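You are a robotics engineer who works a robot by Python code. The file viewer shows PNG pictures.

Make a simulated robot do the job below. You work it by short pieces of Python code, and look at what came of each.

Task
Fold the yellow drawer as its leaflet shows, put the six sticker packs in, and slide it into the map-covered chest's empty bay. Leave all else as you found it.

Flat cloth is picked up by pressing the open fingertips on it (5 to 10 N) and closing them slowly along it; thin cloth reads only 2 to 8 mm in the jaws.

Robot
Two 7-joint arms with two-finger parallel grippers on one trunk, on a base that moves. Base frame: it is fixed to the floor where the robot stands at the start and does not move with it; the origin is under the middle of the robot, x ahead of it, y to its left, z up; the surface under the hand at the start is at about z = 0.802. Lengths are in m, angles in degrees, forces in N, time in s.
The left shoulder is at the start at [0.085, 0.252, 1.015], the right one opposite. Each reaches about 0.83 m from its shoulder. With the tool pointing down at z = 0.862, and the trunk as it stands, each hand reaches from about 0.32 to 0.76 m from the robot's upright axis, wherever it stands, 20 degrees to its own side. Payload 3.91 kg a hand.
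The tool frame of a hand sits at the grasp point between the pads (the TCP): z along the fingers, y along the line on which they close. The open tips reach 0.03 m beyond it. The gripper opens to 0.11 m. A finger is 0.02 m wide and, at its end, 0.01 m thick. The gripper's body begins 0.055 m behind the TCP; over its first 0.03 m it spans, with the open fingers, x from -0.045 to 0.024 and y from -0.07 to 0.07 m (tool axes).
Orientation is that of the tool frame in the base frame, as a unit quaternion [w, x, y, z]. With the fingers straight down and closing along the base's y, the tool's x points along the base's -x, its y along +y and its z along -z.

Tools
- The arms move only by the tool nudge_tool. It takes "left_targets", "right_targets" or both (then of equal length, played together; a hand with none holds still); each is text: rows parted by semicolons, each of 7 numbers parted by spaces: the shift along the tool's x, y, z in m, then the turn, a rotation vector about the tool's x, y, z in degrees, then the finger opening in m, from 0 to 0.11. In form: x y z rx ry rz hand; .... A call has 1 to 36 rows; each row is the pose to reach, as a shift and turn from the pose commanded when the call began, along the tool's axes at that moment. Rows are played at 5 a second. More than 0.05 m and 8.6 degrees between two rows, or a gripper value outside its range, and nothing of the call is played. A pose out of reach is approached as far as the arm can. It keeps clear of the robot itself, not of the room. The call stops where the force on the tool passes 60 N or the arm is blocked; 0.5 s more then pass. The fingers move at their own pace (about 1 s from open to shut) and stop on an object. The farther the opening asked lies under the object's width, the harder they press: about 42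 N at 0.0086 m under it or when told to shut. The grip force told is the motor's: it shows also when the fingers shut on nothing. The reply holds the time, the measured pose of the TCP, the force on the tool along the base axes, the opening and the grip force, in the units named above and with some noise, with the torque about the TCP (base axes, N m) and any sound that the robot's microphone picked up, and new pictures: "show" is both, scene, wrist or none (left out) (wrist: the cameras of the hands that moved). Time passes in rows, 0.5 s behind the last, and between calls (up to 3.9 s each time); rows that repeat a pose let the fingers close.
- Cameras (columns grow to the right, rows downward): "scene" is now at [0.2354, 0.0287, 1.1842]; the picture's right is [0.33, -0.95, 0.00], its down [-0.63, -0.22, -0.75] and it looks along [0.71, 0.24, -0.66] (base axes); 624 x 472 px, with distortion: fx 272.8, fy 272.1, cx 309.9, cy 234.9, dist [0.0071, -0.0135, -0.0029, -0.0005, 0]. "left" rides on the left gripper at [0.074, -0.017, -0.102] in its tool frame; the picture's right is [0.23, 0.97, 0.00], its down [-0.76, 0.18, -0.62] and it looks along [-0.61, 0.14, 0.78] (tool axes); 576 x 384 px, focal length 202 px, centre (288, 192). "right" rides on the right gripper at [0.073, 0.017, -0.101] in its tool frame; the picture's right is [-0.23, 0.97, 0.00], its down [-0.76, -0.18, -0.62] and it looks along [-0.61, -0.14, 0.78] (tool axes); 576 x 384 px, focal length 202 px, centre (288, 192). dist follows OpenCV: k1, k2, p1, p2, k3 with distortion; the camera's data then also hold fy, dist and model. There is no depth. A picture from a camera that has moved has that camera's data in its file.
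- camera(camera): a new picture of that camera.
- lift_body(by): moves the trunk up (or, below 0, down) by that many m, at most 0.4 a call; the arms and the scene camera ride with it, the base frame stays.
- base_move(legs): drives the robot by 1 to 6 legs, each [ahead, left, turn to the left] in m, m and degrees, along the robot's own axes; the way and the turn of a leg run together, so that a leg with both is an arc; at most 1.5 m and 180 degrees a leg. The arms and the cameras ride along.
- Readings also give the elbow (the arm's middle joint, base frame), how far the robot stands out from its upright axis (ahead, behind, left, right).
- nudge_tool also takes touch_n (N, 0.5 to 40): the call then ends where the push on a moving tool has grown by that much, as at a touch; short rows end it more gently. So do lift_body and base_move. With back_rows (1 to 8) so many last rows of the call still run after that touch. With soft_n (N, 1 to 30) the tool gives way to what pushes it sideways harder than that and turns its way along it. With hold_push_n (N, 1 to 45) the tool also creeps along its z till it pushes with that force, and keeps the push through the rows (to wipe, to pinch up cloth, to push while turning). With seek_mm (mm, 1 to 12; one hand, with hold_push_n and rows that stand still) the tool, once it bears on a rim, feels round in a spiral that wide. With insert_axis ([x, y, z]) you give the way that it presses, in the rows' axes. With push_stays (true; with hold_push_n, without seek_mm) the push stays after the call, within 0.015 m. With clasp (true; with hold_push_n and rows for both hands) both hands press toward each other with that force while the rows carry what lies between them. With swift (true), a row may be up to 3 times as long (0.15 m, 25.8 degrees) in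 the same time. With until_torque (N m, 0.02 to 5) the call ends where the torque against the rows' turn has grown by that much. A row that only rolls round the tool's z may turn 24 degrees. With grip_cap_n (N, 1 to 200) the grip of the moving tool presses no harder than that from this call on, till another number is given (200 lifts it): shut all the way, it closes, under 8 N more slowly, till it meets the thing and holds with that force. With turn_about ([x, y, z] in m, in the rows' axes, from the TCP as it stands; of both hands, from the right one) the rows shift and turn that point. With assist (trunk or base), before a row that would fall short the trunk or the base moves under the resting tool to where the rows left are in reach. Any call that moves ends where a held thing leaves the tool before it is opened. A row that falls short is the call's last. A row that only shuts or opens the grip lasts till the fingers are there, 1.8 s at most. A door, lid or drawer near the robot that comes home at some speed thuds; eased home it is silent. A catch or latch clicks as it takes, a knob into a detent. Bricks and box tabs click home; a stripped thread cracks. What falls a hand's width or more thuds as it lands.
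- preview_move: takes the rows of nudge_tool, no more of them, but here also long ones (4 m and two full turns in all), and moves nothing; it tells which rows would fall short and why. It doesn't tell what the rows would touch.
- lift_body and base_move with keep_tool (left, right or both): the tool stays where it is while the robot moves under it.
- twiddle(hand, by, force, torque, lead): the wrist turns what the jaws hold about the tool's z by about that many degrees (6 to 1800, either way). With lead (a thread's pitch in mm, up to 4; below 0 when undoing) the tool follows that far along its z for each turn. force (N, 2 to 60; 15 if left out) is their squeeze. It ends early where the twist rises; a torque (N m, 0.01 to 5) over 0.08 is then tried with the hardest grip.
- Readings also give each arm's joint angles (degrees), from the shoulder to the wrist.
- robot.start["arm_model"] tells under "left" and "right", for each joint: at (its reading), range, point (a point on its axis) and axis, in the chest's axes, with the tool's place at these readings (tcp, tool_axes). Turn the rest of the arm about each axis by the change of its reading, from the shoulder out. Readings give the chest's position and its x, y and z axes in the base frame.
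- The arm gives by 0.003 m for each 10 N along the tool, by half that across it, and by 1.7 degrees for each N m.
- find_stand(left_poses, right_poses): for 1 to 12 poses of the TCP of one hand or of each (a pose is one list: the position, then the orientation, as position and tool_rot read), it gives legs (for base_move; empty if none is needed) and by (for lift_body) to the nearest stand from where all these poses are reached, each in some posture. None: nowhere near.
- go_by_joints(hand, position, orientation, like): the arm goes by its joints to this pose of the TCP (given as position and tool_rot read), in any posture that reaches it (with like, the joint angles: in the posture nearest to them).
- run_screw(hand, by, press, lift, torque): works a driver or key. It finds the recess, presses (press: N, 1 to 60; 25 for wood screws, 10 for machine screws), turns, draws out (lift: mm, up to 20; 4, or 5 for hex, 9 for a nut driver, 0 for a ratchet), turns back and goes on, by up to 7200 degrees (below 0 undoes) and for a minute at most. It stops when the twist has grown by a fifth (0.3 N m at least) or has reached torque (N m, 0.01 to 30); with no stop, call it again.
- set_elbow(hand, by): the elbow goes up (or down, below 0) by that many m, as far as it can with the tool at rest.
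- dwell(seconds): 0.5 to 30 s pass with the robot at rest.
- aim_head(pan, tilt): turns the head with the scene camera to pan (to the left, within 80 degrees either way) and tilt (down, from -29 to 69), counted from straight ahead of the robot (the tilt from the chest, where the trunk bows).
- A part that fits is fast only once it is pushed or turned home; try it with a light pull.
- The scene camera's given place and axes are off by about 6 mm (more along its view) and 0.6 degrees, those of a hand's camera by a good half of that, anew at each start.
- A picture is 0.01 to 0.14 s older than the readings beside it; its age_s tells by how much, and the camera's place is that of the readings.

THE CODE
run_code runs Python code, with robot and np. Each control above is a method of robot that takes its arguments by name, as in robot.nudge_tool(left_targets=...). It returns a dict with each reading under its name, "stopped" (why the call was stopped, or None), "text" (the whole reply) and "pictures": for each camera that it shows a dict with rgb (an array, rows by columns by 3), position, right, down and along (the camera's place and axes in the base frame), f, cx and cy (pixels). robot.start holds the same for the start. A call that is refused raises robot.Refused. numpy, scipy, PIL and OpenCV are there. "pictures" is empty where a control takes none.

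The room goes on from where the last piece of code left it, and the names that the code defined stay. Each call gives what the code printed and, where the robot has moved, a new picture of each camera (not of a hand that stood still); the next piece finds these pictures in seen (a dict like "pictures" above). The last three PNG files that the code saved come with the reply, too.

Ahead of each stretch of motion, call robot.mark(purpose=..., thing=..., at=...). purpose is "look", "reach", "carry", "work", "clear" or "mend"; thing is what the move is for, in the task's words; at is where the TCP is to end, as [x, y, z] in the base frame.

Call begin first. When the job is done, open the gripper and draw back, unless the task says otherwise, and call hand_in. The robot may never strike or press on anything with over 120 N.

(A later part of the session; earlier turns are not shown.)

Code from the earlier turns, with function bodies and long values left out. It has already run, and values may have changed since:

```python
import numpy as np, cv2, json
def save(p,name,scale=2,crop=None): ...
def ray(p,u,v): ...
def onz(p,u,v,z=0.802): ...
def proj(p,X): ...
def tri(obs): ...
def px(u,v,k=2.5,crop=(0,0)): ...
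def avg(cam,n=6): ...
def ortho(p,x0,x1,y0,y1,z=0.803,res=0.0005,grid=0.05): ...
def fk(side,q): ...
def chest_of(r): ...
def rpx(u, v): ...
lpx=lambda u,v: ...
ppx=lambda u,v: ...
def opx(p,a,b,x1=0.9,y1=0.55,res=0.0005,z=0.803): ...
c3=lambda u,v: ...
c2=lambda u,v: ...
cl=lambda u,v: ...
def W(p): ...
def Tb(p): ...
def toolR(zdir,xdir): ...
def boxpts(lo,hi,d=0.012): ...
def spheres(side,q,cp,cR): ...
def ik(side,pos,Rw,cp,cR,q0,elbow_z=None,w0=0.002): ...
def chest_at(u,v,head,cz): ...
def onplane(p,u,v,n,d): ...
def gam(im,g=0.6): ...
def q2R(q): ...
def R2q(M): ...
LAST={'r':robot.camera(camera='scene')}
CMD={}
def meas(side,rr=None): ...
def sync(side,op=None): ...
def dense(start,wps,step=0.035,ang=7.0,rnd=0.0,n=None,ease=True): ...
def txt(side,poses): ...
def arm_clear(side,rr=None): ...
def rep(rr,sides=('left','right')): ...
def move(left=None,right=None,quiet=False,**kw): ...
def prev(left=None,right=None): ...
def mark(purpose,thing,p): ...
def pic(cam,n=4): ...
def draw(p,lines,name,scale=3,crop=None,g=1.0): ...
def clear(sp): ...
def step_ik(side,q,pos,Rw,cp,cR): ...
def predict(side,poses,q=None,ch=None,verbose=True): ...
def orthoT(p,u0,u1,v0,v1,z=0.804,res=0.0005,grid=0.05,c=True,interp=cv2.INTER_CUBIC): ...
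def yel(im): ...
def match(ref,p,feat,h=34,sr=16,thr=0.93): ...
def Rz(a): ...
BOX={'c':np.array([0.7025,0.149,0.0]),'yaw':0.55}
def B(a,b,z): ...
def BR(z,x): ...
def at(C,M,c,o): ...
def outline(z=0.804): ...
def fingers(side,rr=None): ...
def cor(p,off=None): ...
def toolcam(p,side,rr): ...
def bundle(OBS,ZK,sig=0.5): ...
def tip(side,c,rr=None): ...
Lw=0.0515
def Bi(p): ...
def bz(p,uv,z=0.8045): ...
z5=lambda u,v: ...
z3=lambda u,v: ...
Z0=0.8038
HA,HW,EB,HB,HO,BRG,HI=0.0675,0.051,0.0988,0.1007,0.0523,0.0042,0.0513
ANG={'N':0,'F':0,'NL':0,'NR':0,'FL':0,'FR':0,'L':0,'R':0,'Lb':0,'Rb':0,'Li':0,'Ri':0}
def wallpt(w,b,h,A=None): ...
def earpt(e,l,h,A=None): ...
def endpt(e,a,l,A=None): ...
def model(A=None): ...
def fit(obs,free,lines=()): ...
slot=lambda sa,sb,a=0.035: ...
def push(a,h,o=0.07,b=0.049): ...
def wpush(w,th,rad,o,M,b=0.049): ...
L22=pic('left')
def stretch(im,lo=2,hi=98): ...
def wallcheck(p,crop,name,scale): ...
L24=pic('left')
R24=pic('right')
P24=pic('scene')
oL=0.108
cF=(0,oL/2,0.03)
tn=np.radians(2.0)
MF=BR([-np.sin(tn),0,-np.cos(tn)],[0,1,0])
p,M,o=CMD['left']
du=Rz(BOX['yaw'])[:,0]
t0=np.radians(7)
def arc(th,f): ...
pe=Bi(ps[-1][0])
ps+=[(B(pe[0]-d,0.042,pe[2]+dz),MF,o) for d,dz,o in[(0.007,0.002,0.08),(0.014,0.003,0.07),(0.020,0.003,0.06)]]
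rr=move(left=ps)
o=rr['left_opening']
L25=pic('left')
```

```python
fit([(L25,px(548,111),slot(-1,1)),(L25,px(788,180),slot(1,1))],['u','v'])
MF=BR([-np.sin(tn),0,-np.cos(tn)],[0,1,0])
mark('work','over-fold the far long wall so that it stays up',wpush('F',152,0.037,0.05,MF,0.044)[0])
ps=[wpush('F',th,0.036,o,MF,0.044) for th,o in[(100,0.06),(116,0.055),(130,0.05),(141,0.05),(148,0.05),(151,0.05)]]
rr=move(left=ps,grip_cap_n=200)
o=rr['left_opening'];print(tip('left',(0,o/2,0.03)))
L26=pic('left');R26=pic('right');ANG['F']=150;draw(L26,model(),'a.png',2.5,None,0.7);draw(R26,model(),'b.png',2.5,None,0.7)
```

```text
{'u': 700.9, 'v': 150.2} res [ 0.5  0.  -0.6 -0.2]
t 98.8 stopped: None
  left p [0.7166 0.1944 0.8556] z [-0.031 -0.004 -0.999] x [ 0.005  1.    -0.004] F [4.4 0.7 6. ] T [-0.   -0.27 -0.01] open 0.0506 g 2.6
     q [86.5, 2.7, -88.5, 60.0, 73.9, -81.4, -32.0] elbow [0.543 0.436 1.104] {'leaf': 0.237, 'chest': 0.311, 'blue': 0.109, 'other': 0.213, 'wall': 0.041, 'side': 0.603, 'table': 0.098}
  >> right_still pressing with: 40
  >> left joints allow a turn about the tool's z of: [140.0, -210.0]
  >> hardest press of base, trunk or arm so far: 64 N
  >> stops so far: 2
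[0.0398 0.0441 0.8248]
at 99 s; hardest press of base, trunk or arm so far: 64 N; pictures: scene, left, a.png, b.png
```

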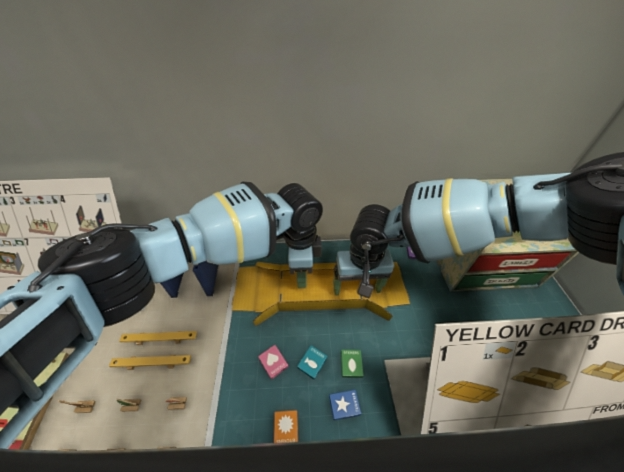

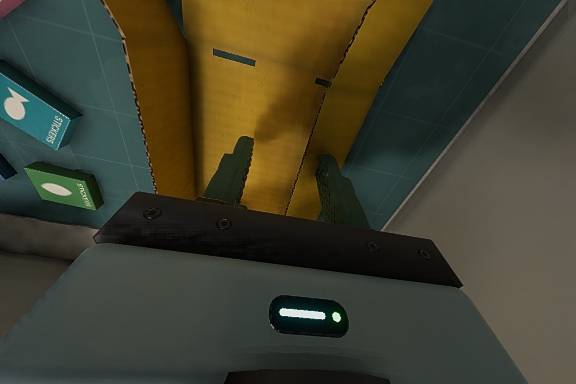

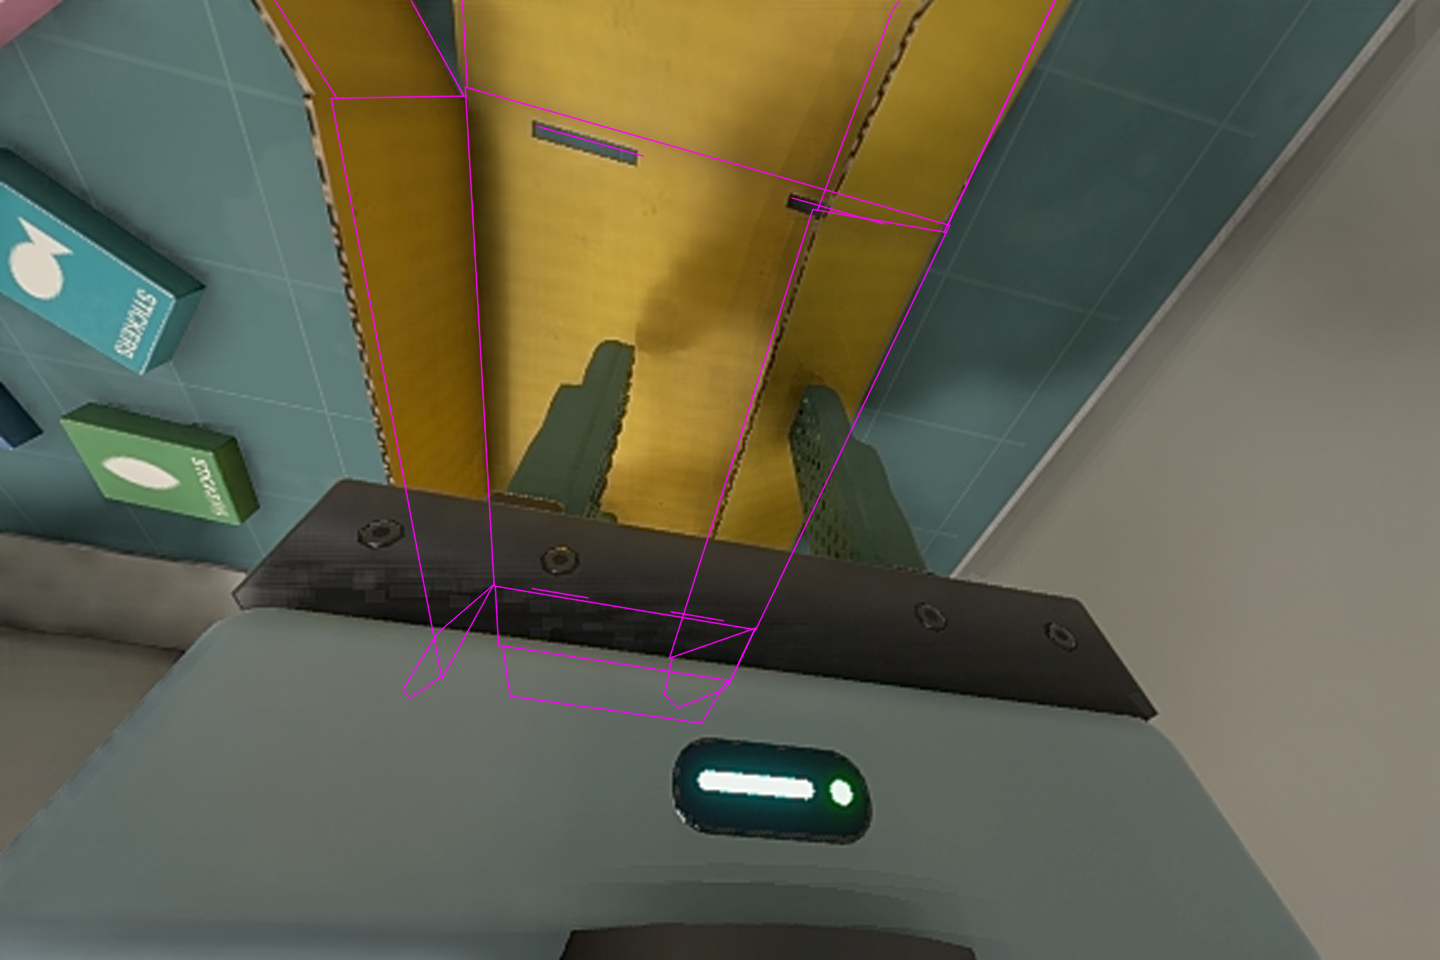

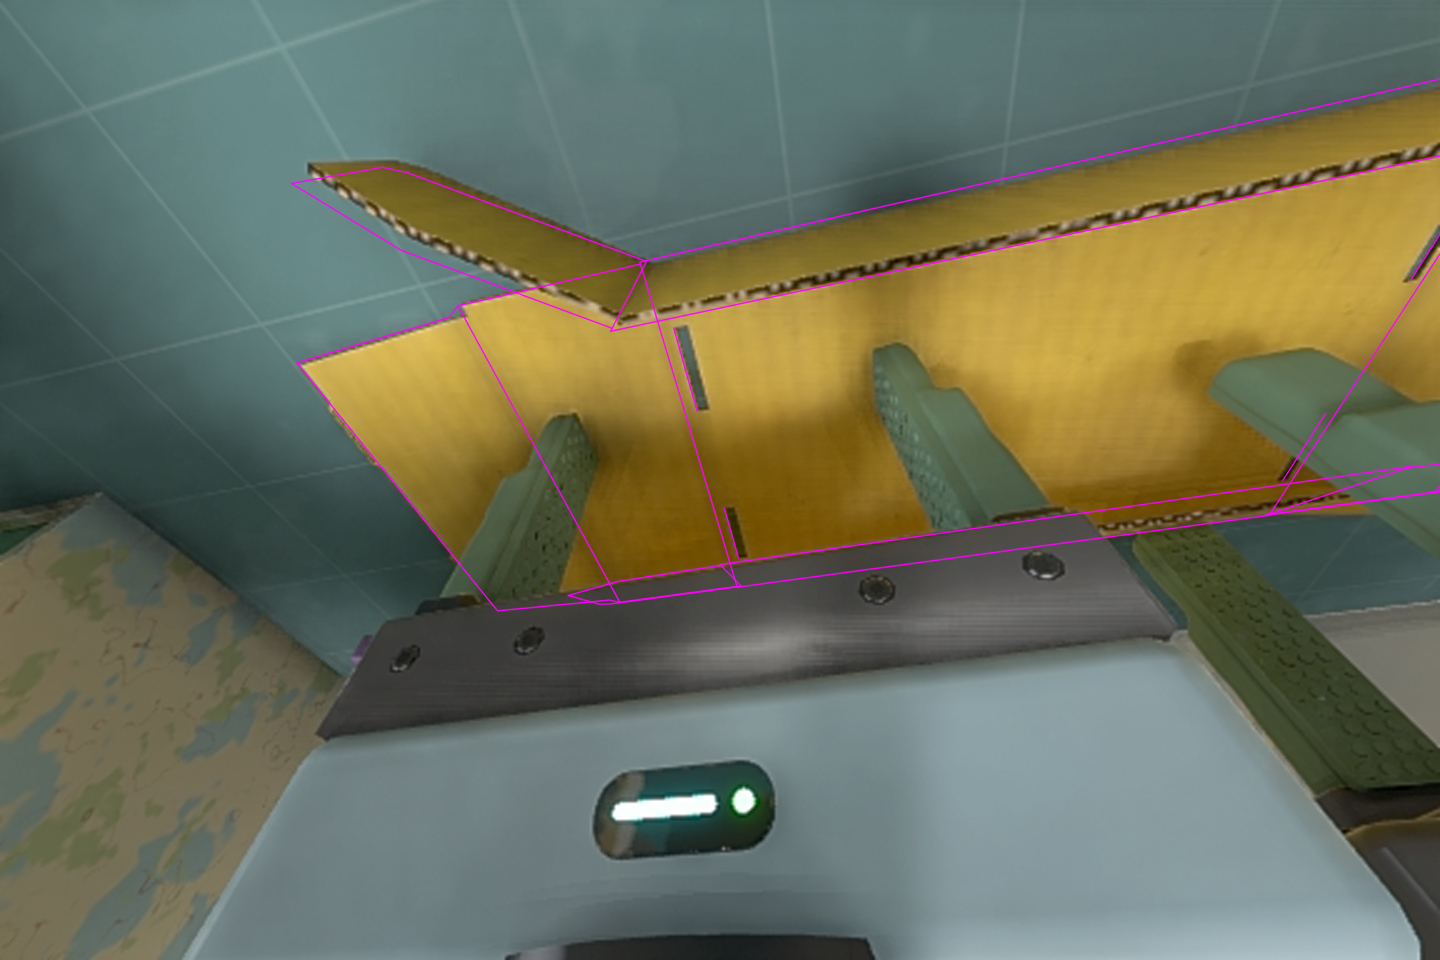

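```python
MV=BR([0,0,-1],[0,1,0])
st=at(B(0.098,0.138,Z0+0.013),MV,(0,0.035,0.03),0.07)
mark('reach','far left ear of the yellow drawer',st[0])
ps=[wpush('F',th,0.037,o,MF,0.044) for th,o in[(135,0.05),(112,0.055),(88,0.065),(66,0.07)]]
ps+=[at(B(a,b,Z0+h),MV,(0,0.035,0.03),0.07) for a,b,h in[(0.094,0.060,0.031),(0.098,0.09,0.024),(0.098,0.12,0.017),(0.098,0.135,0.014)]]+[st]
predict('left',ps)
rr=move(left=ps)
L27=pic('left');R27=pic('right');P27=pic('scene');ANG['F']=75;ANG['FL']=ANG['FR']=-4;ANG['N']=85
draw(L27,model(),'a.png',2.5,None,0.7);draw(R27,model(),'b.png',2.5,None,0.7);draw(P27,model(),'c.png',6,(220,220,430,340))
```

```text
pred left [ 87.  11. -88.  57.  74. -78. -43.] elbow [0.54  0.487 1.107] err 0.0001 {'leaf': 0.238, 'chest': 0.31, 'blue': 0.024, 'other': 0.15, 'wall': -0.005, 'side': 0.602, 'table': 0.09}
t 101.4 stopped: None
  left p [0.7654 0.289  0.8453] z [-0.003 -0.006 -1.   ] x [ 0.002  1.    -0.006] F [-0.7 -0.1  0.2] T [-0.01  0.    0.01] open 0.0699 g 0.0
     q [87.3, 11.2, -89.0, 56.4, 75.9, -77.4, -43.4] elbow [0.541 0.489 1.109] {'leaf': 0.321, 'chest': 0.406, 'blue': 0.021, 'other': 0.149, 'wall': -0.006, 'side': 0.698, 'table': 0.088}
  >> right_still pressing with: 40
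  >> left joints allow a turn about the tool's z of: [130.0, -220.0]
  >> hardest press of base, trunk or arm so far: 64 N
  >> stops so far: 2
at 101 s; hardest press of base, trunk or arm so far: 64 N; pictures: scene, left, a.png, b.png, c.png
```

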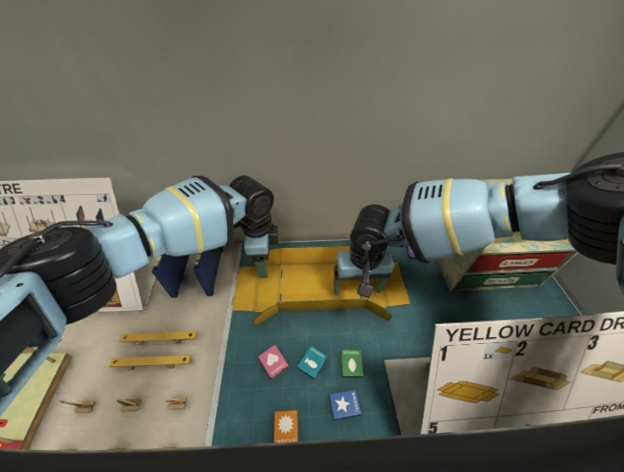

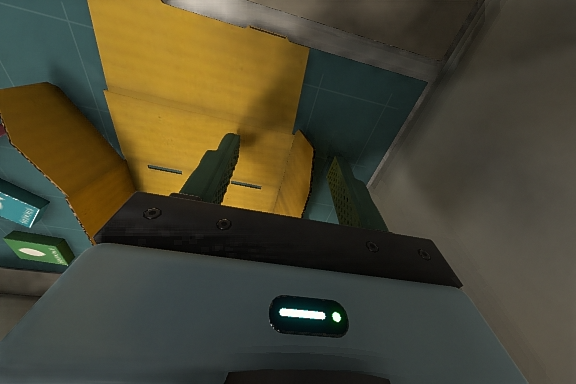

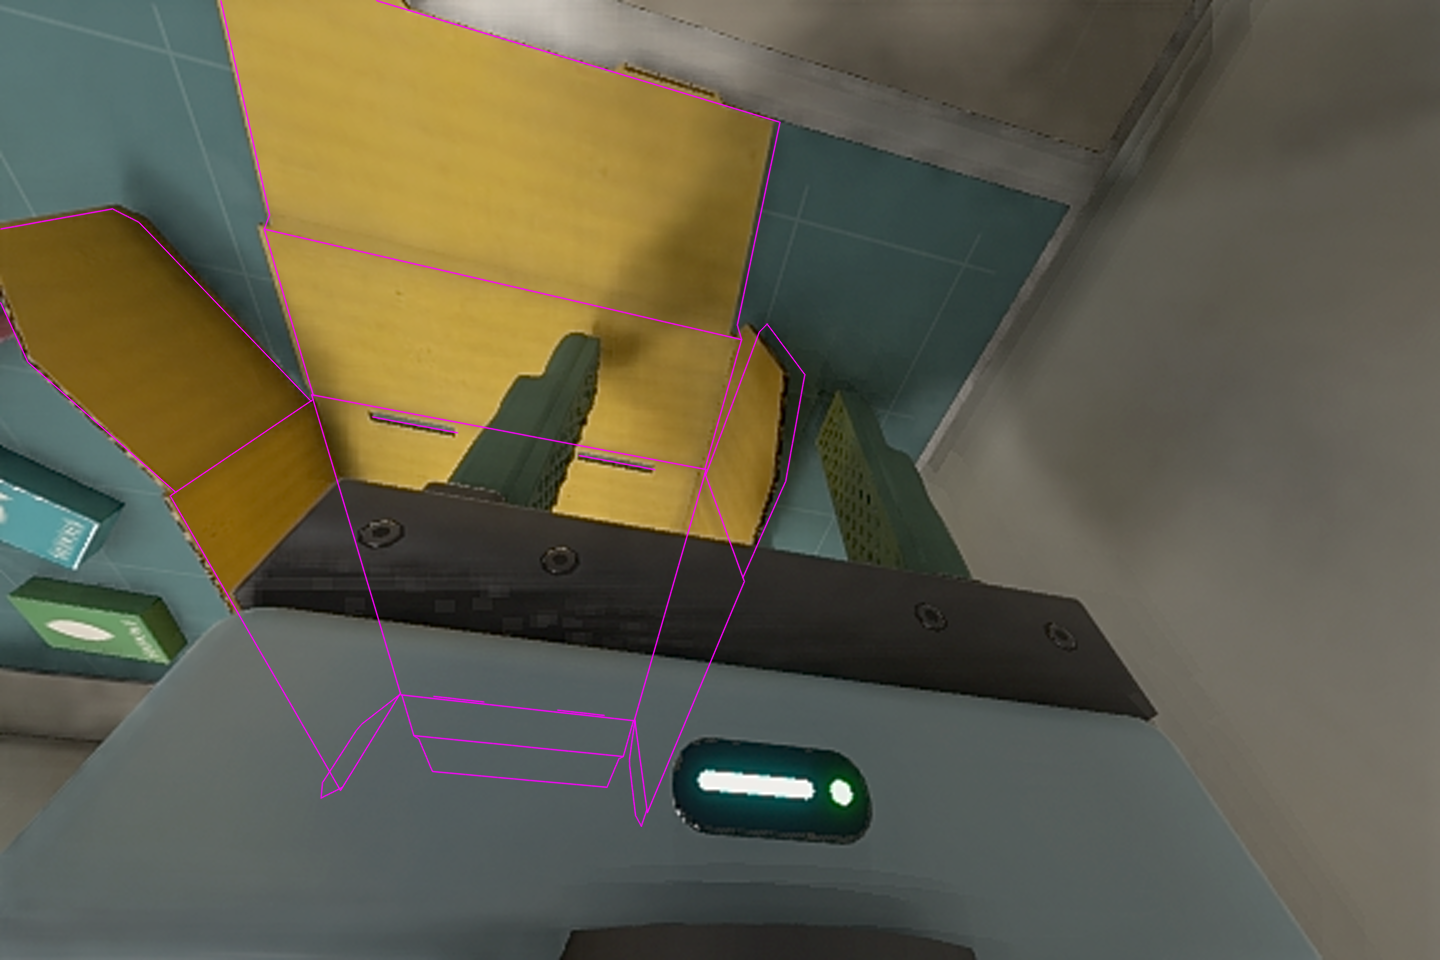

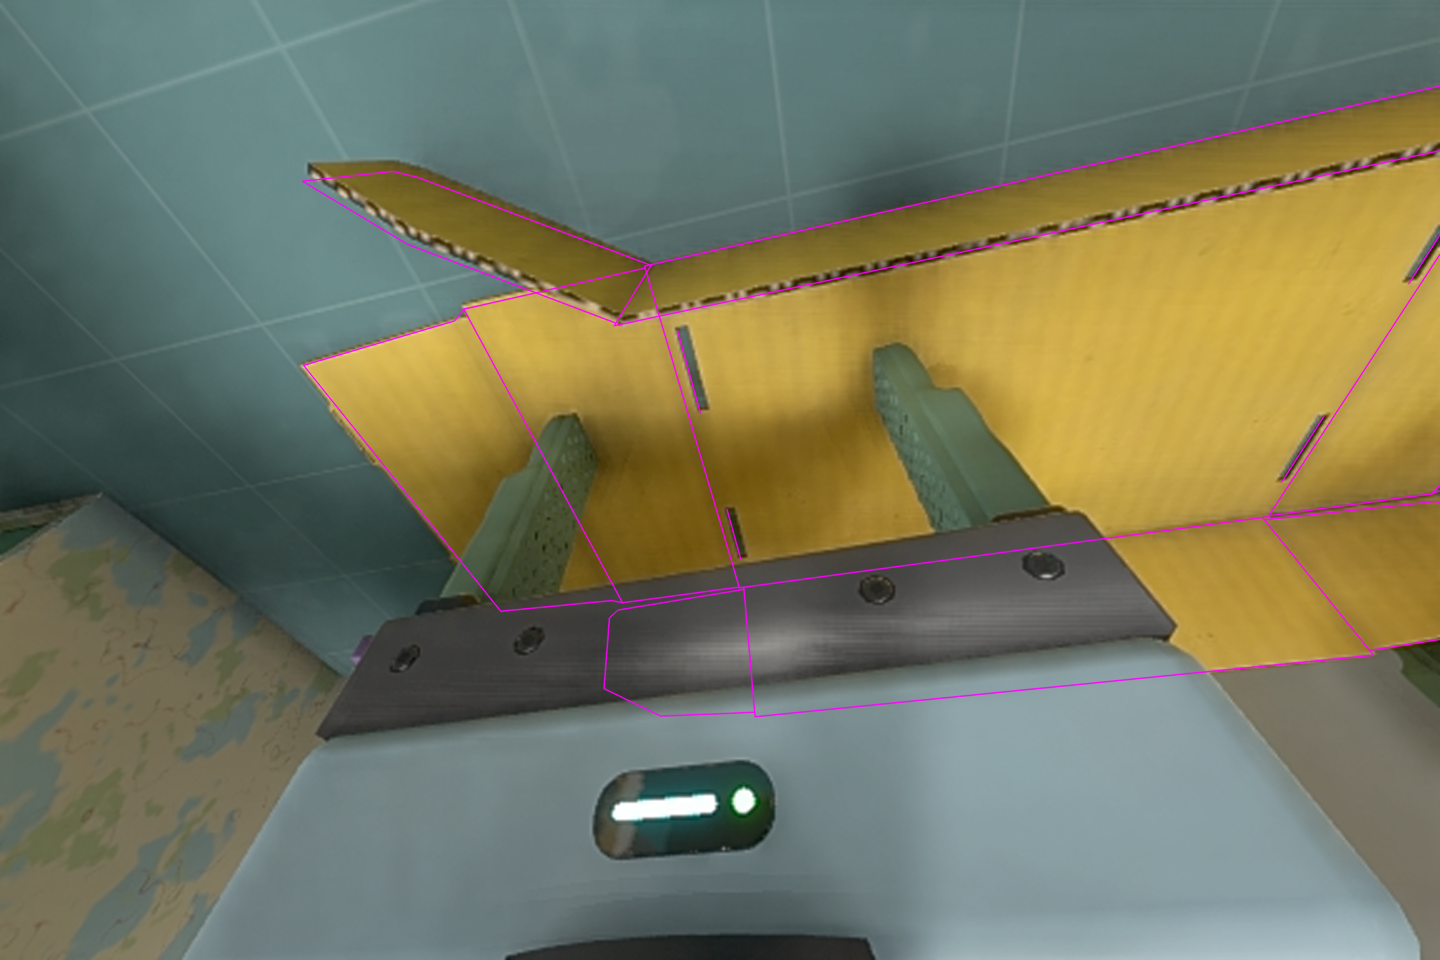

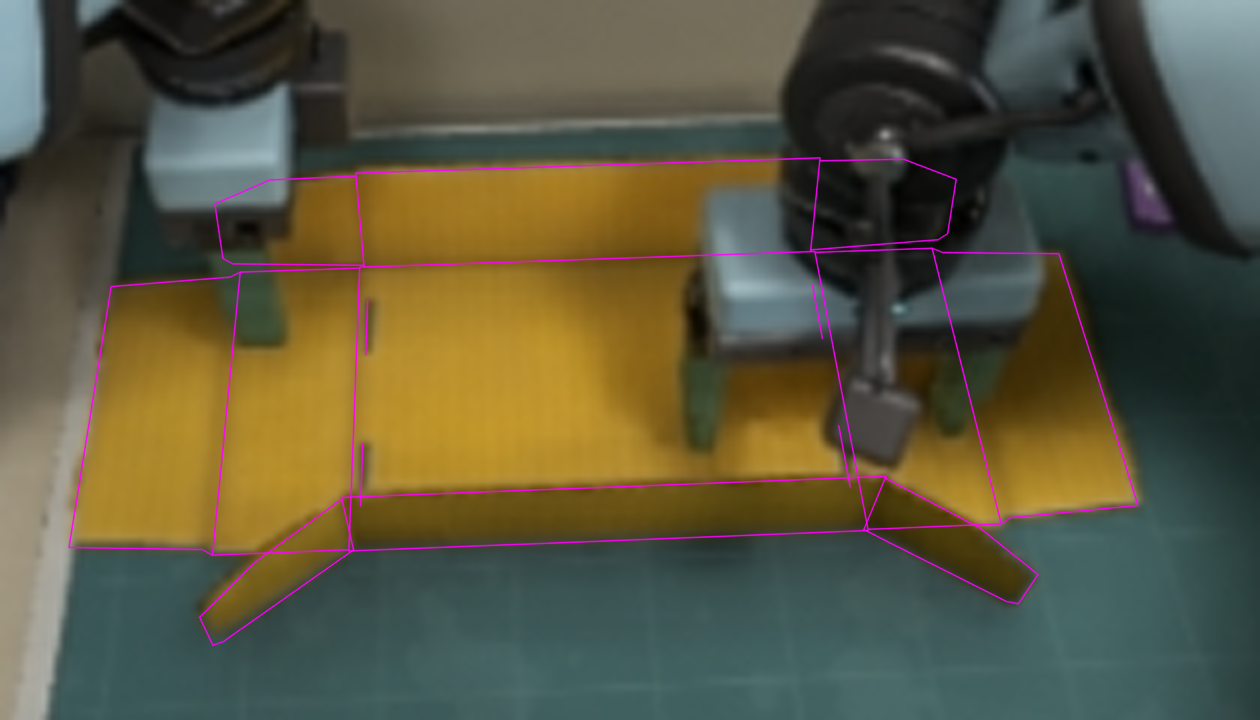

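```python
ANG['F']=76.5;ANG['FL']=ANG['FR']=0
def fverts(o,which):
    V=[]
    for sg in which:
        for z,th in[(0.03,0.0105),(0.006,0.012),(0.005,0.0165),(-0.012,0.018)]:
            for x in(-0.0095,0.0095):
                for y in(o/2,o/2+th): V.append((x,sg*y,z))
    return np.array(V)
def earpose(e,f,M,o,which,l=0.04,h=0.012,gap=0.0):
    A=dict(ANG);A[e]=f;c=earpt(e,0,0.025,A);d=earpt(e,1,0.025,A)-c;upv=earpt(e,0,1.025,A)-c
    A2=dict(A);A2[e]=f-90;n=earpt(e,1,0.025,A2)-c      # outer normal
    Mb=Rz(BOX['yaw']).T@M;V=fverts(o,which)@Mb.T
    cen=Mb@np.array([0,np.mean(which)*(o/2+0.005),0.03])
    P=c+d*l;P=P+upv*(Z0+0.025-P[2])/upv[2];P[2]=Z0+h;T=P-cen
    X=V+T;X=X[X[:,2]<Z0+0.056];s=-((X-c)@n).min()+0.00075+gap
    nh=np.array([n[0],n[1],0]);T=T+nh*s/(nh@nh)
    return (B(*T),M,o)
ps=[earpose('FL',f,MV,o,[1]) for f,o in[(0,.06),(20,.055),(45,.05),(70,.045),(95,.04),(118,.04),(138,.04),(153,.04),(162,.04),(166,.04)]]
for p,M,o in ps: print(Bi(p+M@np.array([0,o/2+0.005,0.03])).round(4))
predict('left',ps);prev(left=ps)
mark('work','fold the far left ear in',ps[-1][0])
rr=move(left=ps)
L28=pic('left');R28=pic('right');ANG['FL']=165
draw(L28,model(),'a.png',2.5,None,0.7);draw(R28,model(),'b.png',5,(380,100,576,300),0.7)
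```

```text
[0.0862 0.1388 0.8158]
[0.0738 0.1418 0.8158]
[0.0555 0.1385 0.8158]
[0.0394 0.1254 0.8158]
[0.0316 0.1062 0.8158]
[0.0311 0.0917 0.8158]
[0.036  0.0783 0.8158]
[0.0435 0.0691 0.8158]
[0.0494 0.0645 0.8158]
[0.0524 0.0628 0.8158]
pred left [ 87.   4. -90.  59.  74. -79. -33.] elbow [0.541 0.448 1.105] err 0.0001 {'leaf': 0.252, 'chest': 0.329, 'blue': 0.02, 'other': 0.147, 'wall': 0.007, 'side': 0.621, 'table': 0.089}
every row is in reach
t 103.7 stopped: None
  left p [0.729  0.2133 0.8462] z [-0.007 -0.004 -1.   ] x [ 0.002  1.    -0.004] F [-0.8  0.4 -1.2] T [-0.02  0.04  0.01] open 0.0399 g 0.0
     q [86.7, 4.4, -90.1, 59.0, 74.2, -78.6, -33.8] elbow [0.541 0.446 1.104] {'leaf': 0.254, 'chest': 0.33, 'blue': 0.088, 'other': 0.209, 'wall': 0.03, 'side': 0.622, 'table': 0.089}
  >> right_still pressing with: 40
  >> left joints allow a turn about the tool's z of: [140.0, -210.0]
  >> hardest press of base, trunk or arm so far: 64 N
  >> stops so far: 2
at 104 s; hardest press of base, trunk or arm so far: 64 N; pictures: scene, left, a.png, b.png
```

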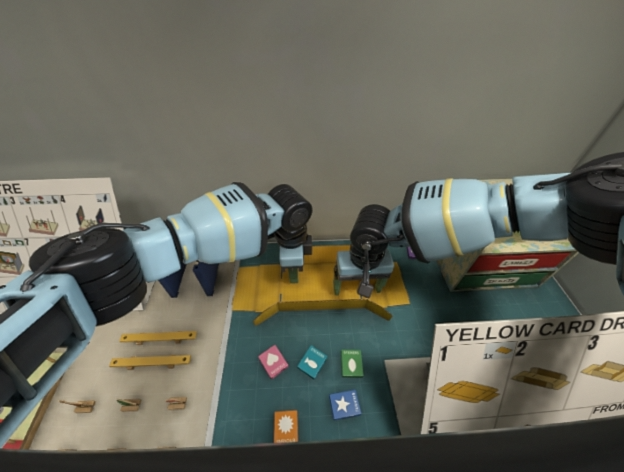

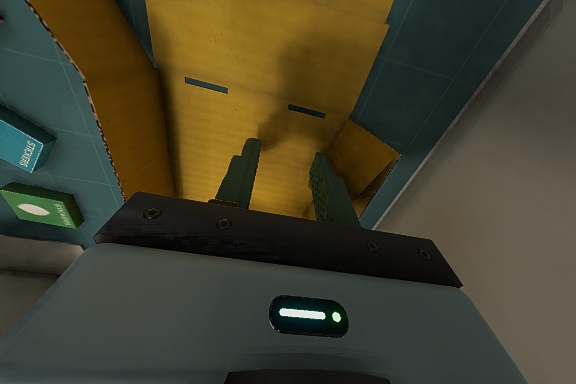

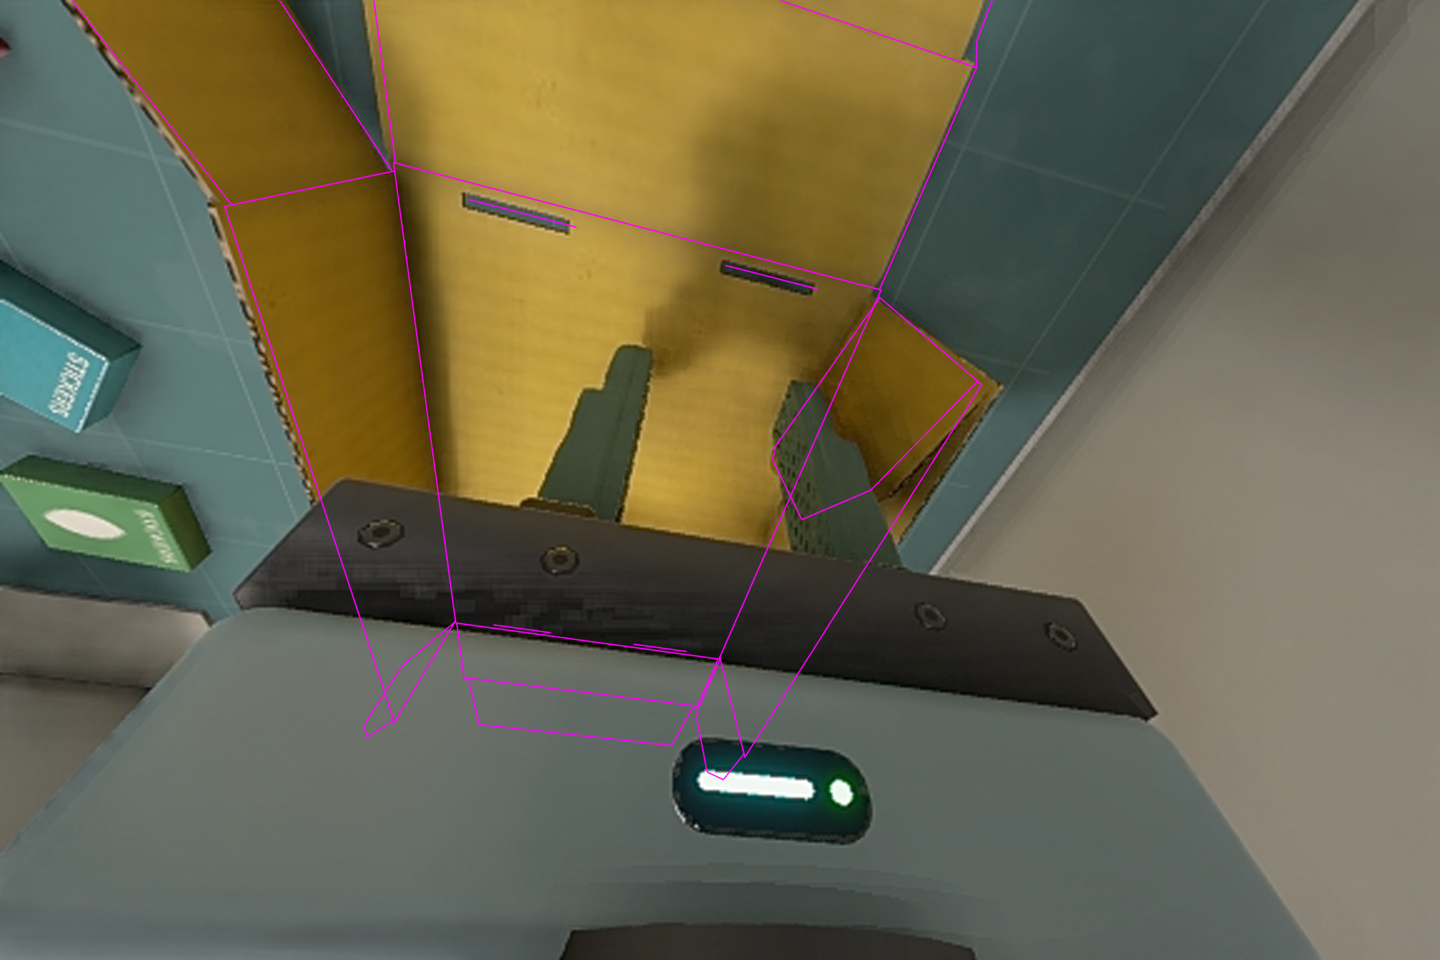

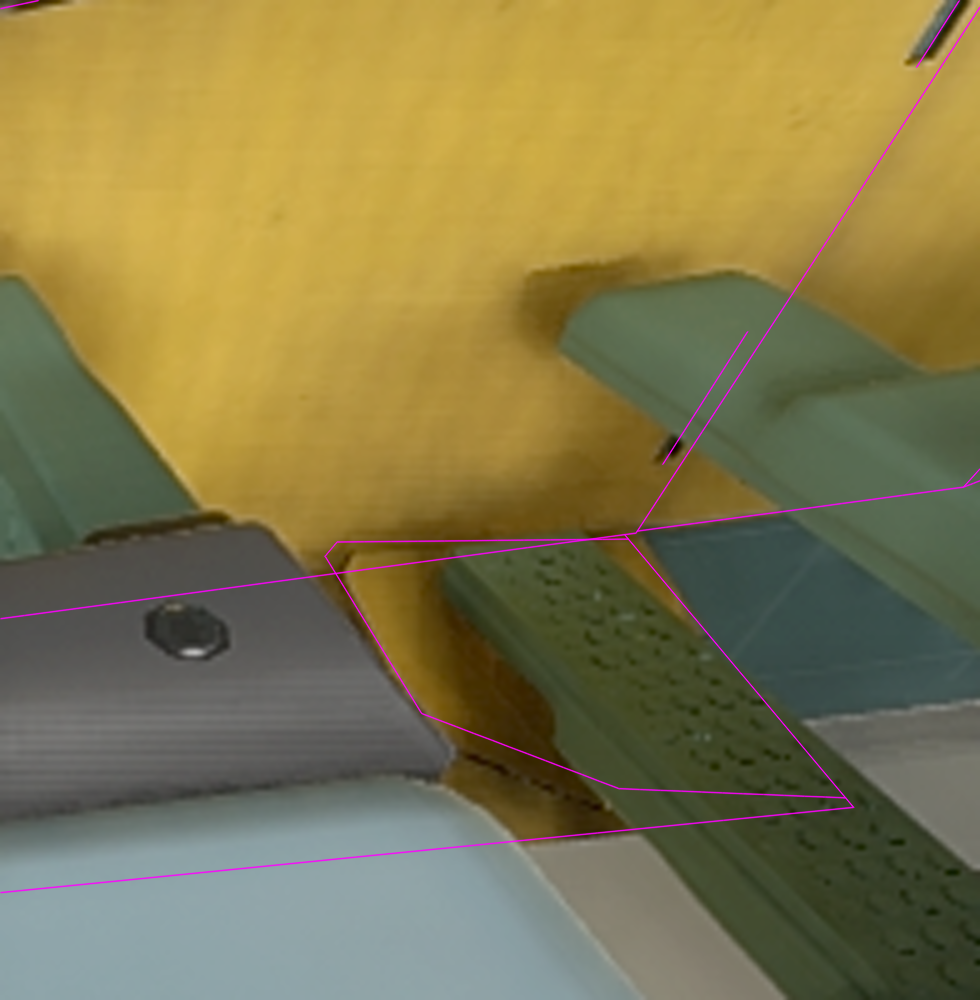

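```python
ANG['FL']=86
st=earpose('NL',-35,MV,0.0,[1,-1],gap=0.005);print(Bi(st[0]))
mark('reach','near left ear of the yellow drawer',st[0])
ps=[earpose('FL',f,MV,0.04,[1],h=h) for f,h in[(152,.012),(128,.014),(102,.02),(76,.032)]]
def tp(a,b,h,o,M=None): M=MV if M is None else M;return at(B(a,b,Z0+h),M,(0,0,0.03),o)
s_=Bi(st[0]);ps+=[tp(-0.01,0.135,0.05,0.025),tp(-0.045,0.134,0.061,0.01),tp(-0.085,0.13,0.062,0.0),tp(s_[0]+0.004,s_[1],0.056,0.0),tp(s_[0],s_[1],0.035,0.0),tp(s_[0],s_[1],0.017,0.0),st]
predict('left',ps)
rr=move(left=ps)
L29=pic('left');R29=pic('right');P29=pic('scene')
draw(L29,model(),'a.png',2.5,None,0.7);draw(R29,model(),'b.png',5,(380,60,576,300),0.7);draw(P29,model(),'c.png',6,(220,220,430,340))
```

```text
[-0.1156  0.1154  0.8458]
pred left [ 83.  24. -95. 103.  66. -82.  -8.] elbow [0.516 0.562 1.092] err 0.0001 {'leaf': 0.209, 'chest': 0.336, 'blue': 0.05, 'other': 0.132, 'wall': 0.041, 'side': 0.628, 'table': 0.089}
t 106.3 stopped: None
  left p [0.5871 0.2664 0.8476] z [-0.003 -0.006 -1.   ] x [ 0.002  1.    -0.006] F [-0.2 -0.1  0.7] T [ 0.01 -0.03  0.  ] open 0.0 g 32.6
     q [83.6, 24.4, -94.5, 103.3, 66.6, -81.5, -8.6] elbow [0.518 0.562 1.09 ] {'leaf': 0.212, 'chest': 0.385, 'blue': 0.102, 'other': 0.132, 'wall': 0.173, 'side': 0.675, 'table': 0.089}
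  >> right_still pressing with: 40
  >> left joints allow a turn about the tool's z of: [170.0, -210.0]
  >> hardest press of base, trunk or arm so far: 64 N
  >> stops so far: 2
at 106 s; hardest press of base, trunk or arm so far: 64 N; pictures: scene, left, a.png, b.png, c.png
```

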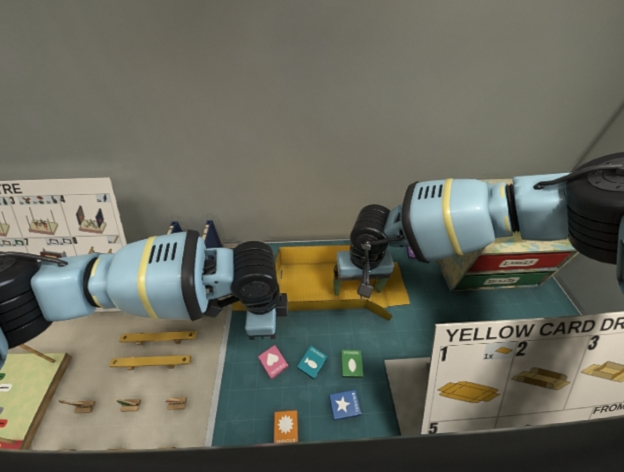

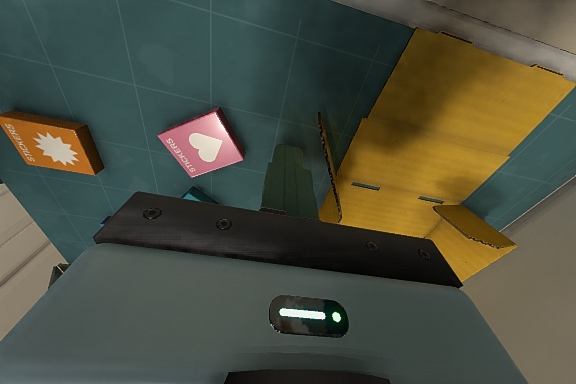

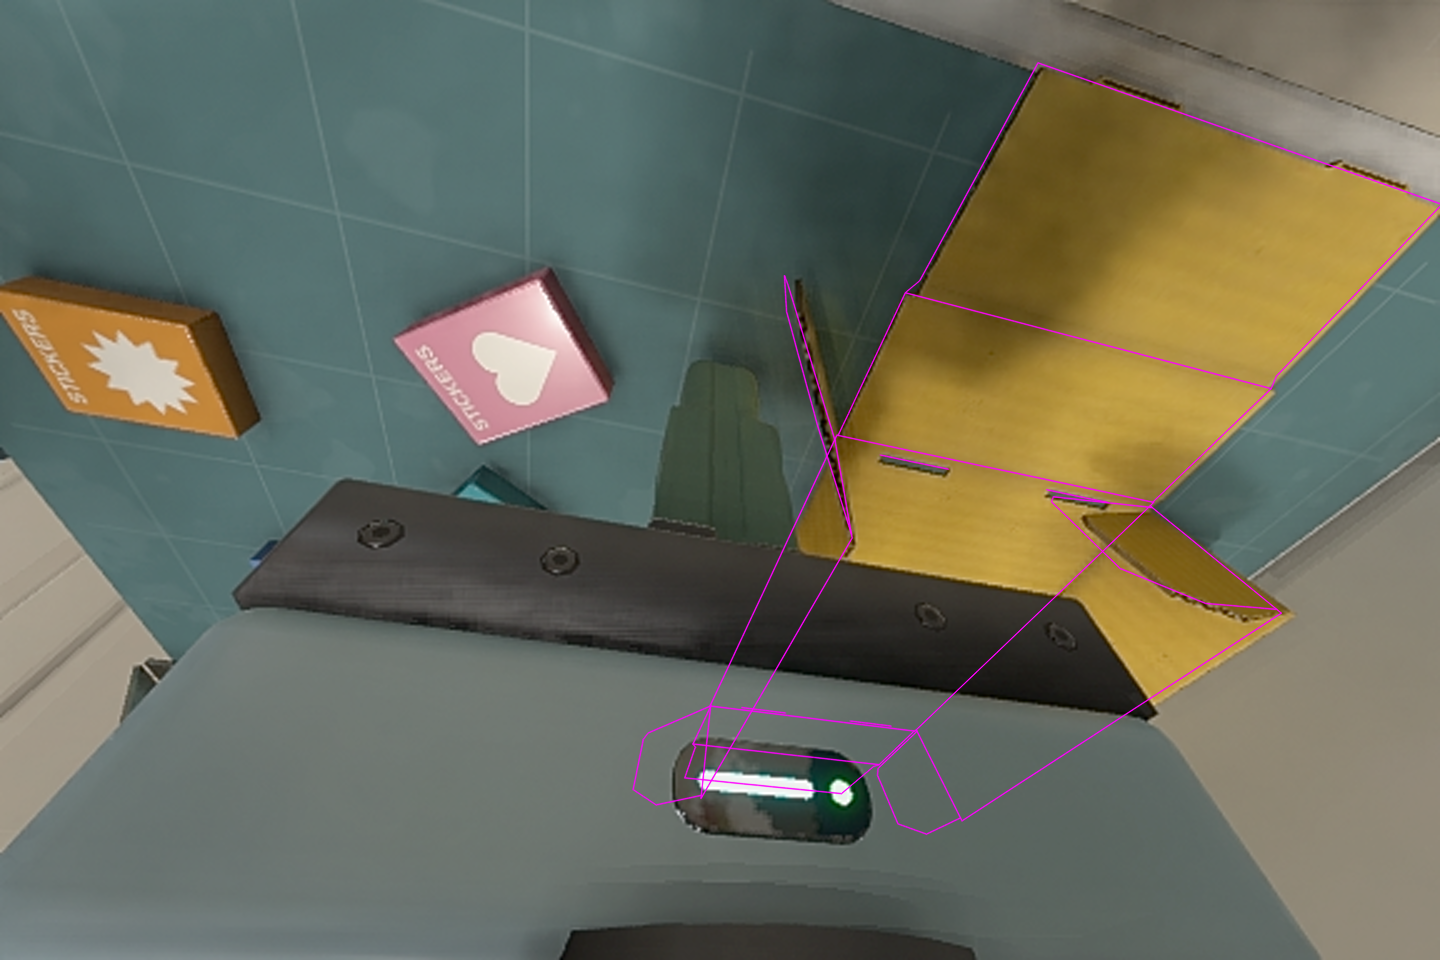

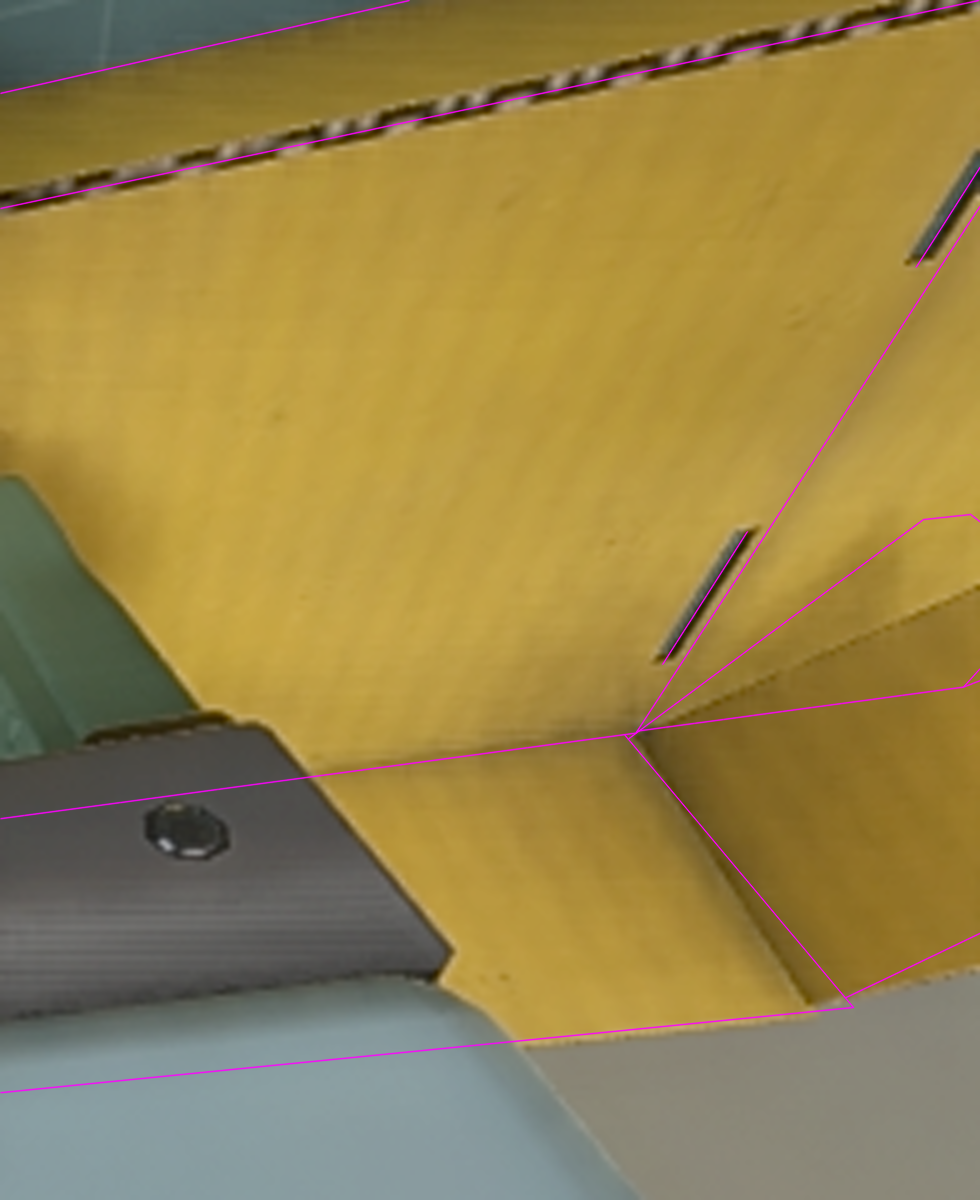

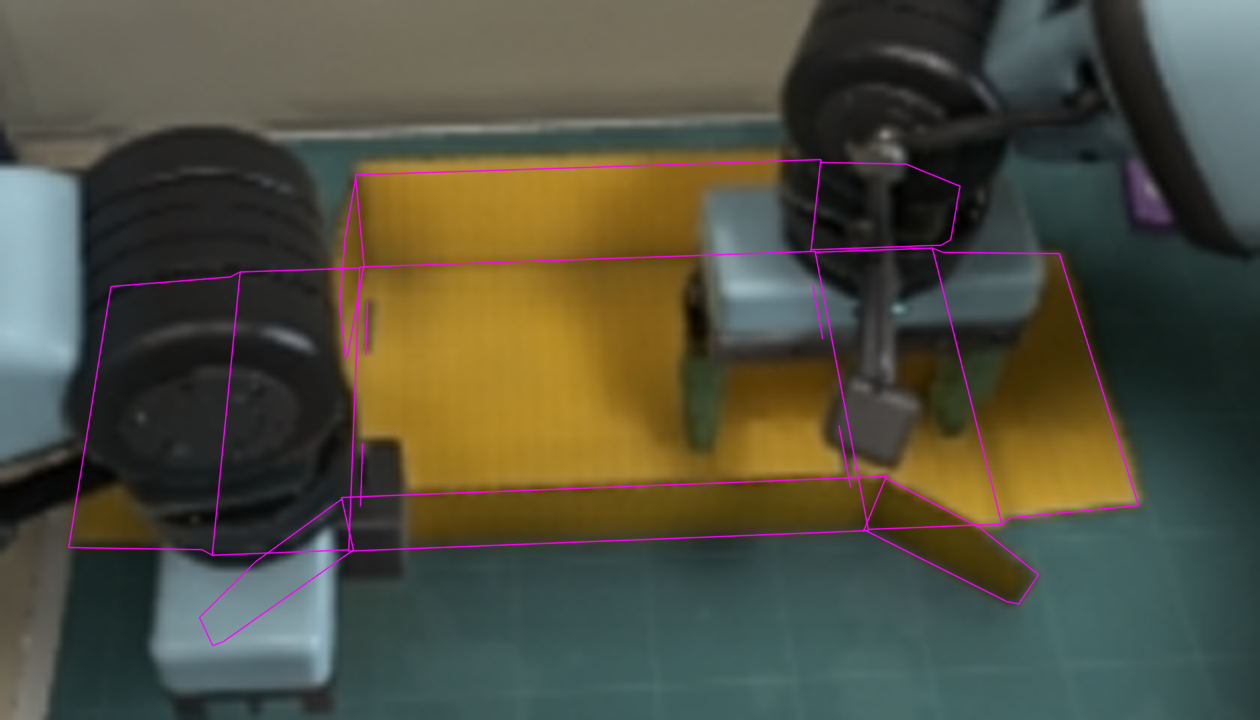

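```python
z5b=lambda u,v: px(u,v,5,(380,60)); z6=lambda u,v: px(u,v,6,(220,220))
topF=(lambda:wallpt('F',EB,HW),lambda:wallpt('F',-EB,HW))
fit([(L29,px(914,466),slot(-1,1)),(L29,px(1077,501),slot(1,1)),(L29,px(1293,615),lambda:wallpt('F',EB,HW)),(R29,z5b(706,594),slot(1,1))],['F','u','v'],[(R29,z5b(530,1047),*topF),(P29,z6(500,156),*topF)])
fit([(L29,px(1085,520),lambda:earpt('FL',0.062,0.006))],['FL'],[(R29,z5b(975,590),lambda:earpt('FL',0,0.002),lambda:earpt('FL',0.058,0.003))])
save(gam(L29['rgb'],.7),'a.png',9,(400,170,540,290))
ps=[earpose('NL',f,MV,0.0,[1,-1],h=0.007) for f in(-30,-8,18,45,72,98,122,142,156,165,169)]
for p,M,o in ps: print(Bi(p).round(4))
mark('work','fold the near left ear in',ps[-1][0])
rr=move(left=ps)
L30=pic('left');R30=pic('right');ANG['NL']=169
draw(L30,model(),'b.png',2.5,None,0.7)
```

```text
{'F': 67.2, 'u': 701.0, 'v': 149.6} res [-0.2 -1.4 -0.5 -1.8 -0.6 -1.7 -1.7  1.4 -0.1 -0.6]
{'FL': 83.3} res [ 0.1  0.2 -0.5]
[-0.1096  0.122   0.8408]
[-0.097   0.1353  0.8408]
[-0.079   0.1439  0.8408]
[-0.0566  0.1424  0.8408]
[-0.0364  0.1264  0.8408]
[-0.0282  0.1055  0.8408]
[-0.0265  0.0922  0.8408]
[-0.0299  0.0791  0.8408]
[-0.0359  0.0701  0.8408]
[-0.0414  0.065   0.8408]
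[-0.0442  0.063   0.8408]
t 109.0 stopped: None
  left p [0.6579 0.2132 0.8421] z [-0.003 -0.006 -1.   ] x [ 0.002  1.    -0.006] F [ 0.5  0.4 -0.1] T [0.03 0.03 0.  ] open 0.0 g 33.4
     q [85.0, 11.7, -92.7, 80.7, 70.5, -79.7, -18.9] elbow [0.537 0.491 1.093] {'leaf': 0.209, 'chest': 0.33, 'blue': 0.094, 'other': 0.187, 'wall': 0.103, 'side': 0.621, 'table': 0.084}
  >> right_still pressing with: 40
  >> left joints allow a turn about the tool's z of: [150.0, -230.0]
  >> hardest press of base, trunk or arm so far: 64 N
  >> stops so far: 2
at 109 s; hardest press of base, trunk or arm so far: 64 N; pictures: scene, left, a.png, b.png
```

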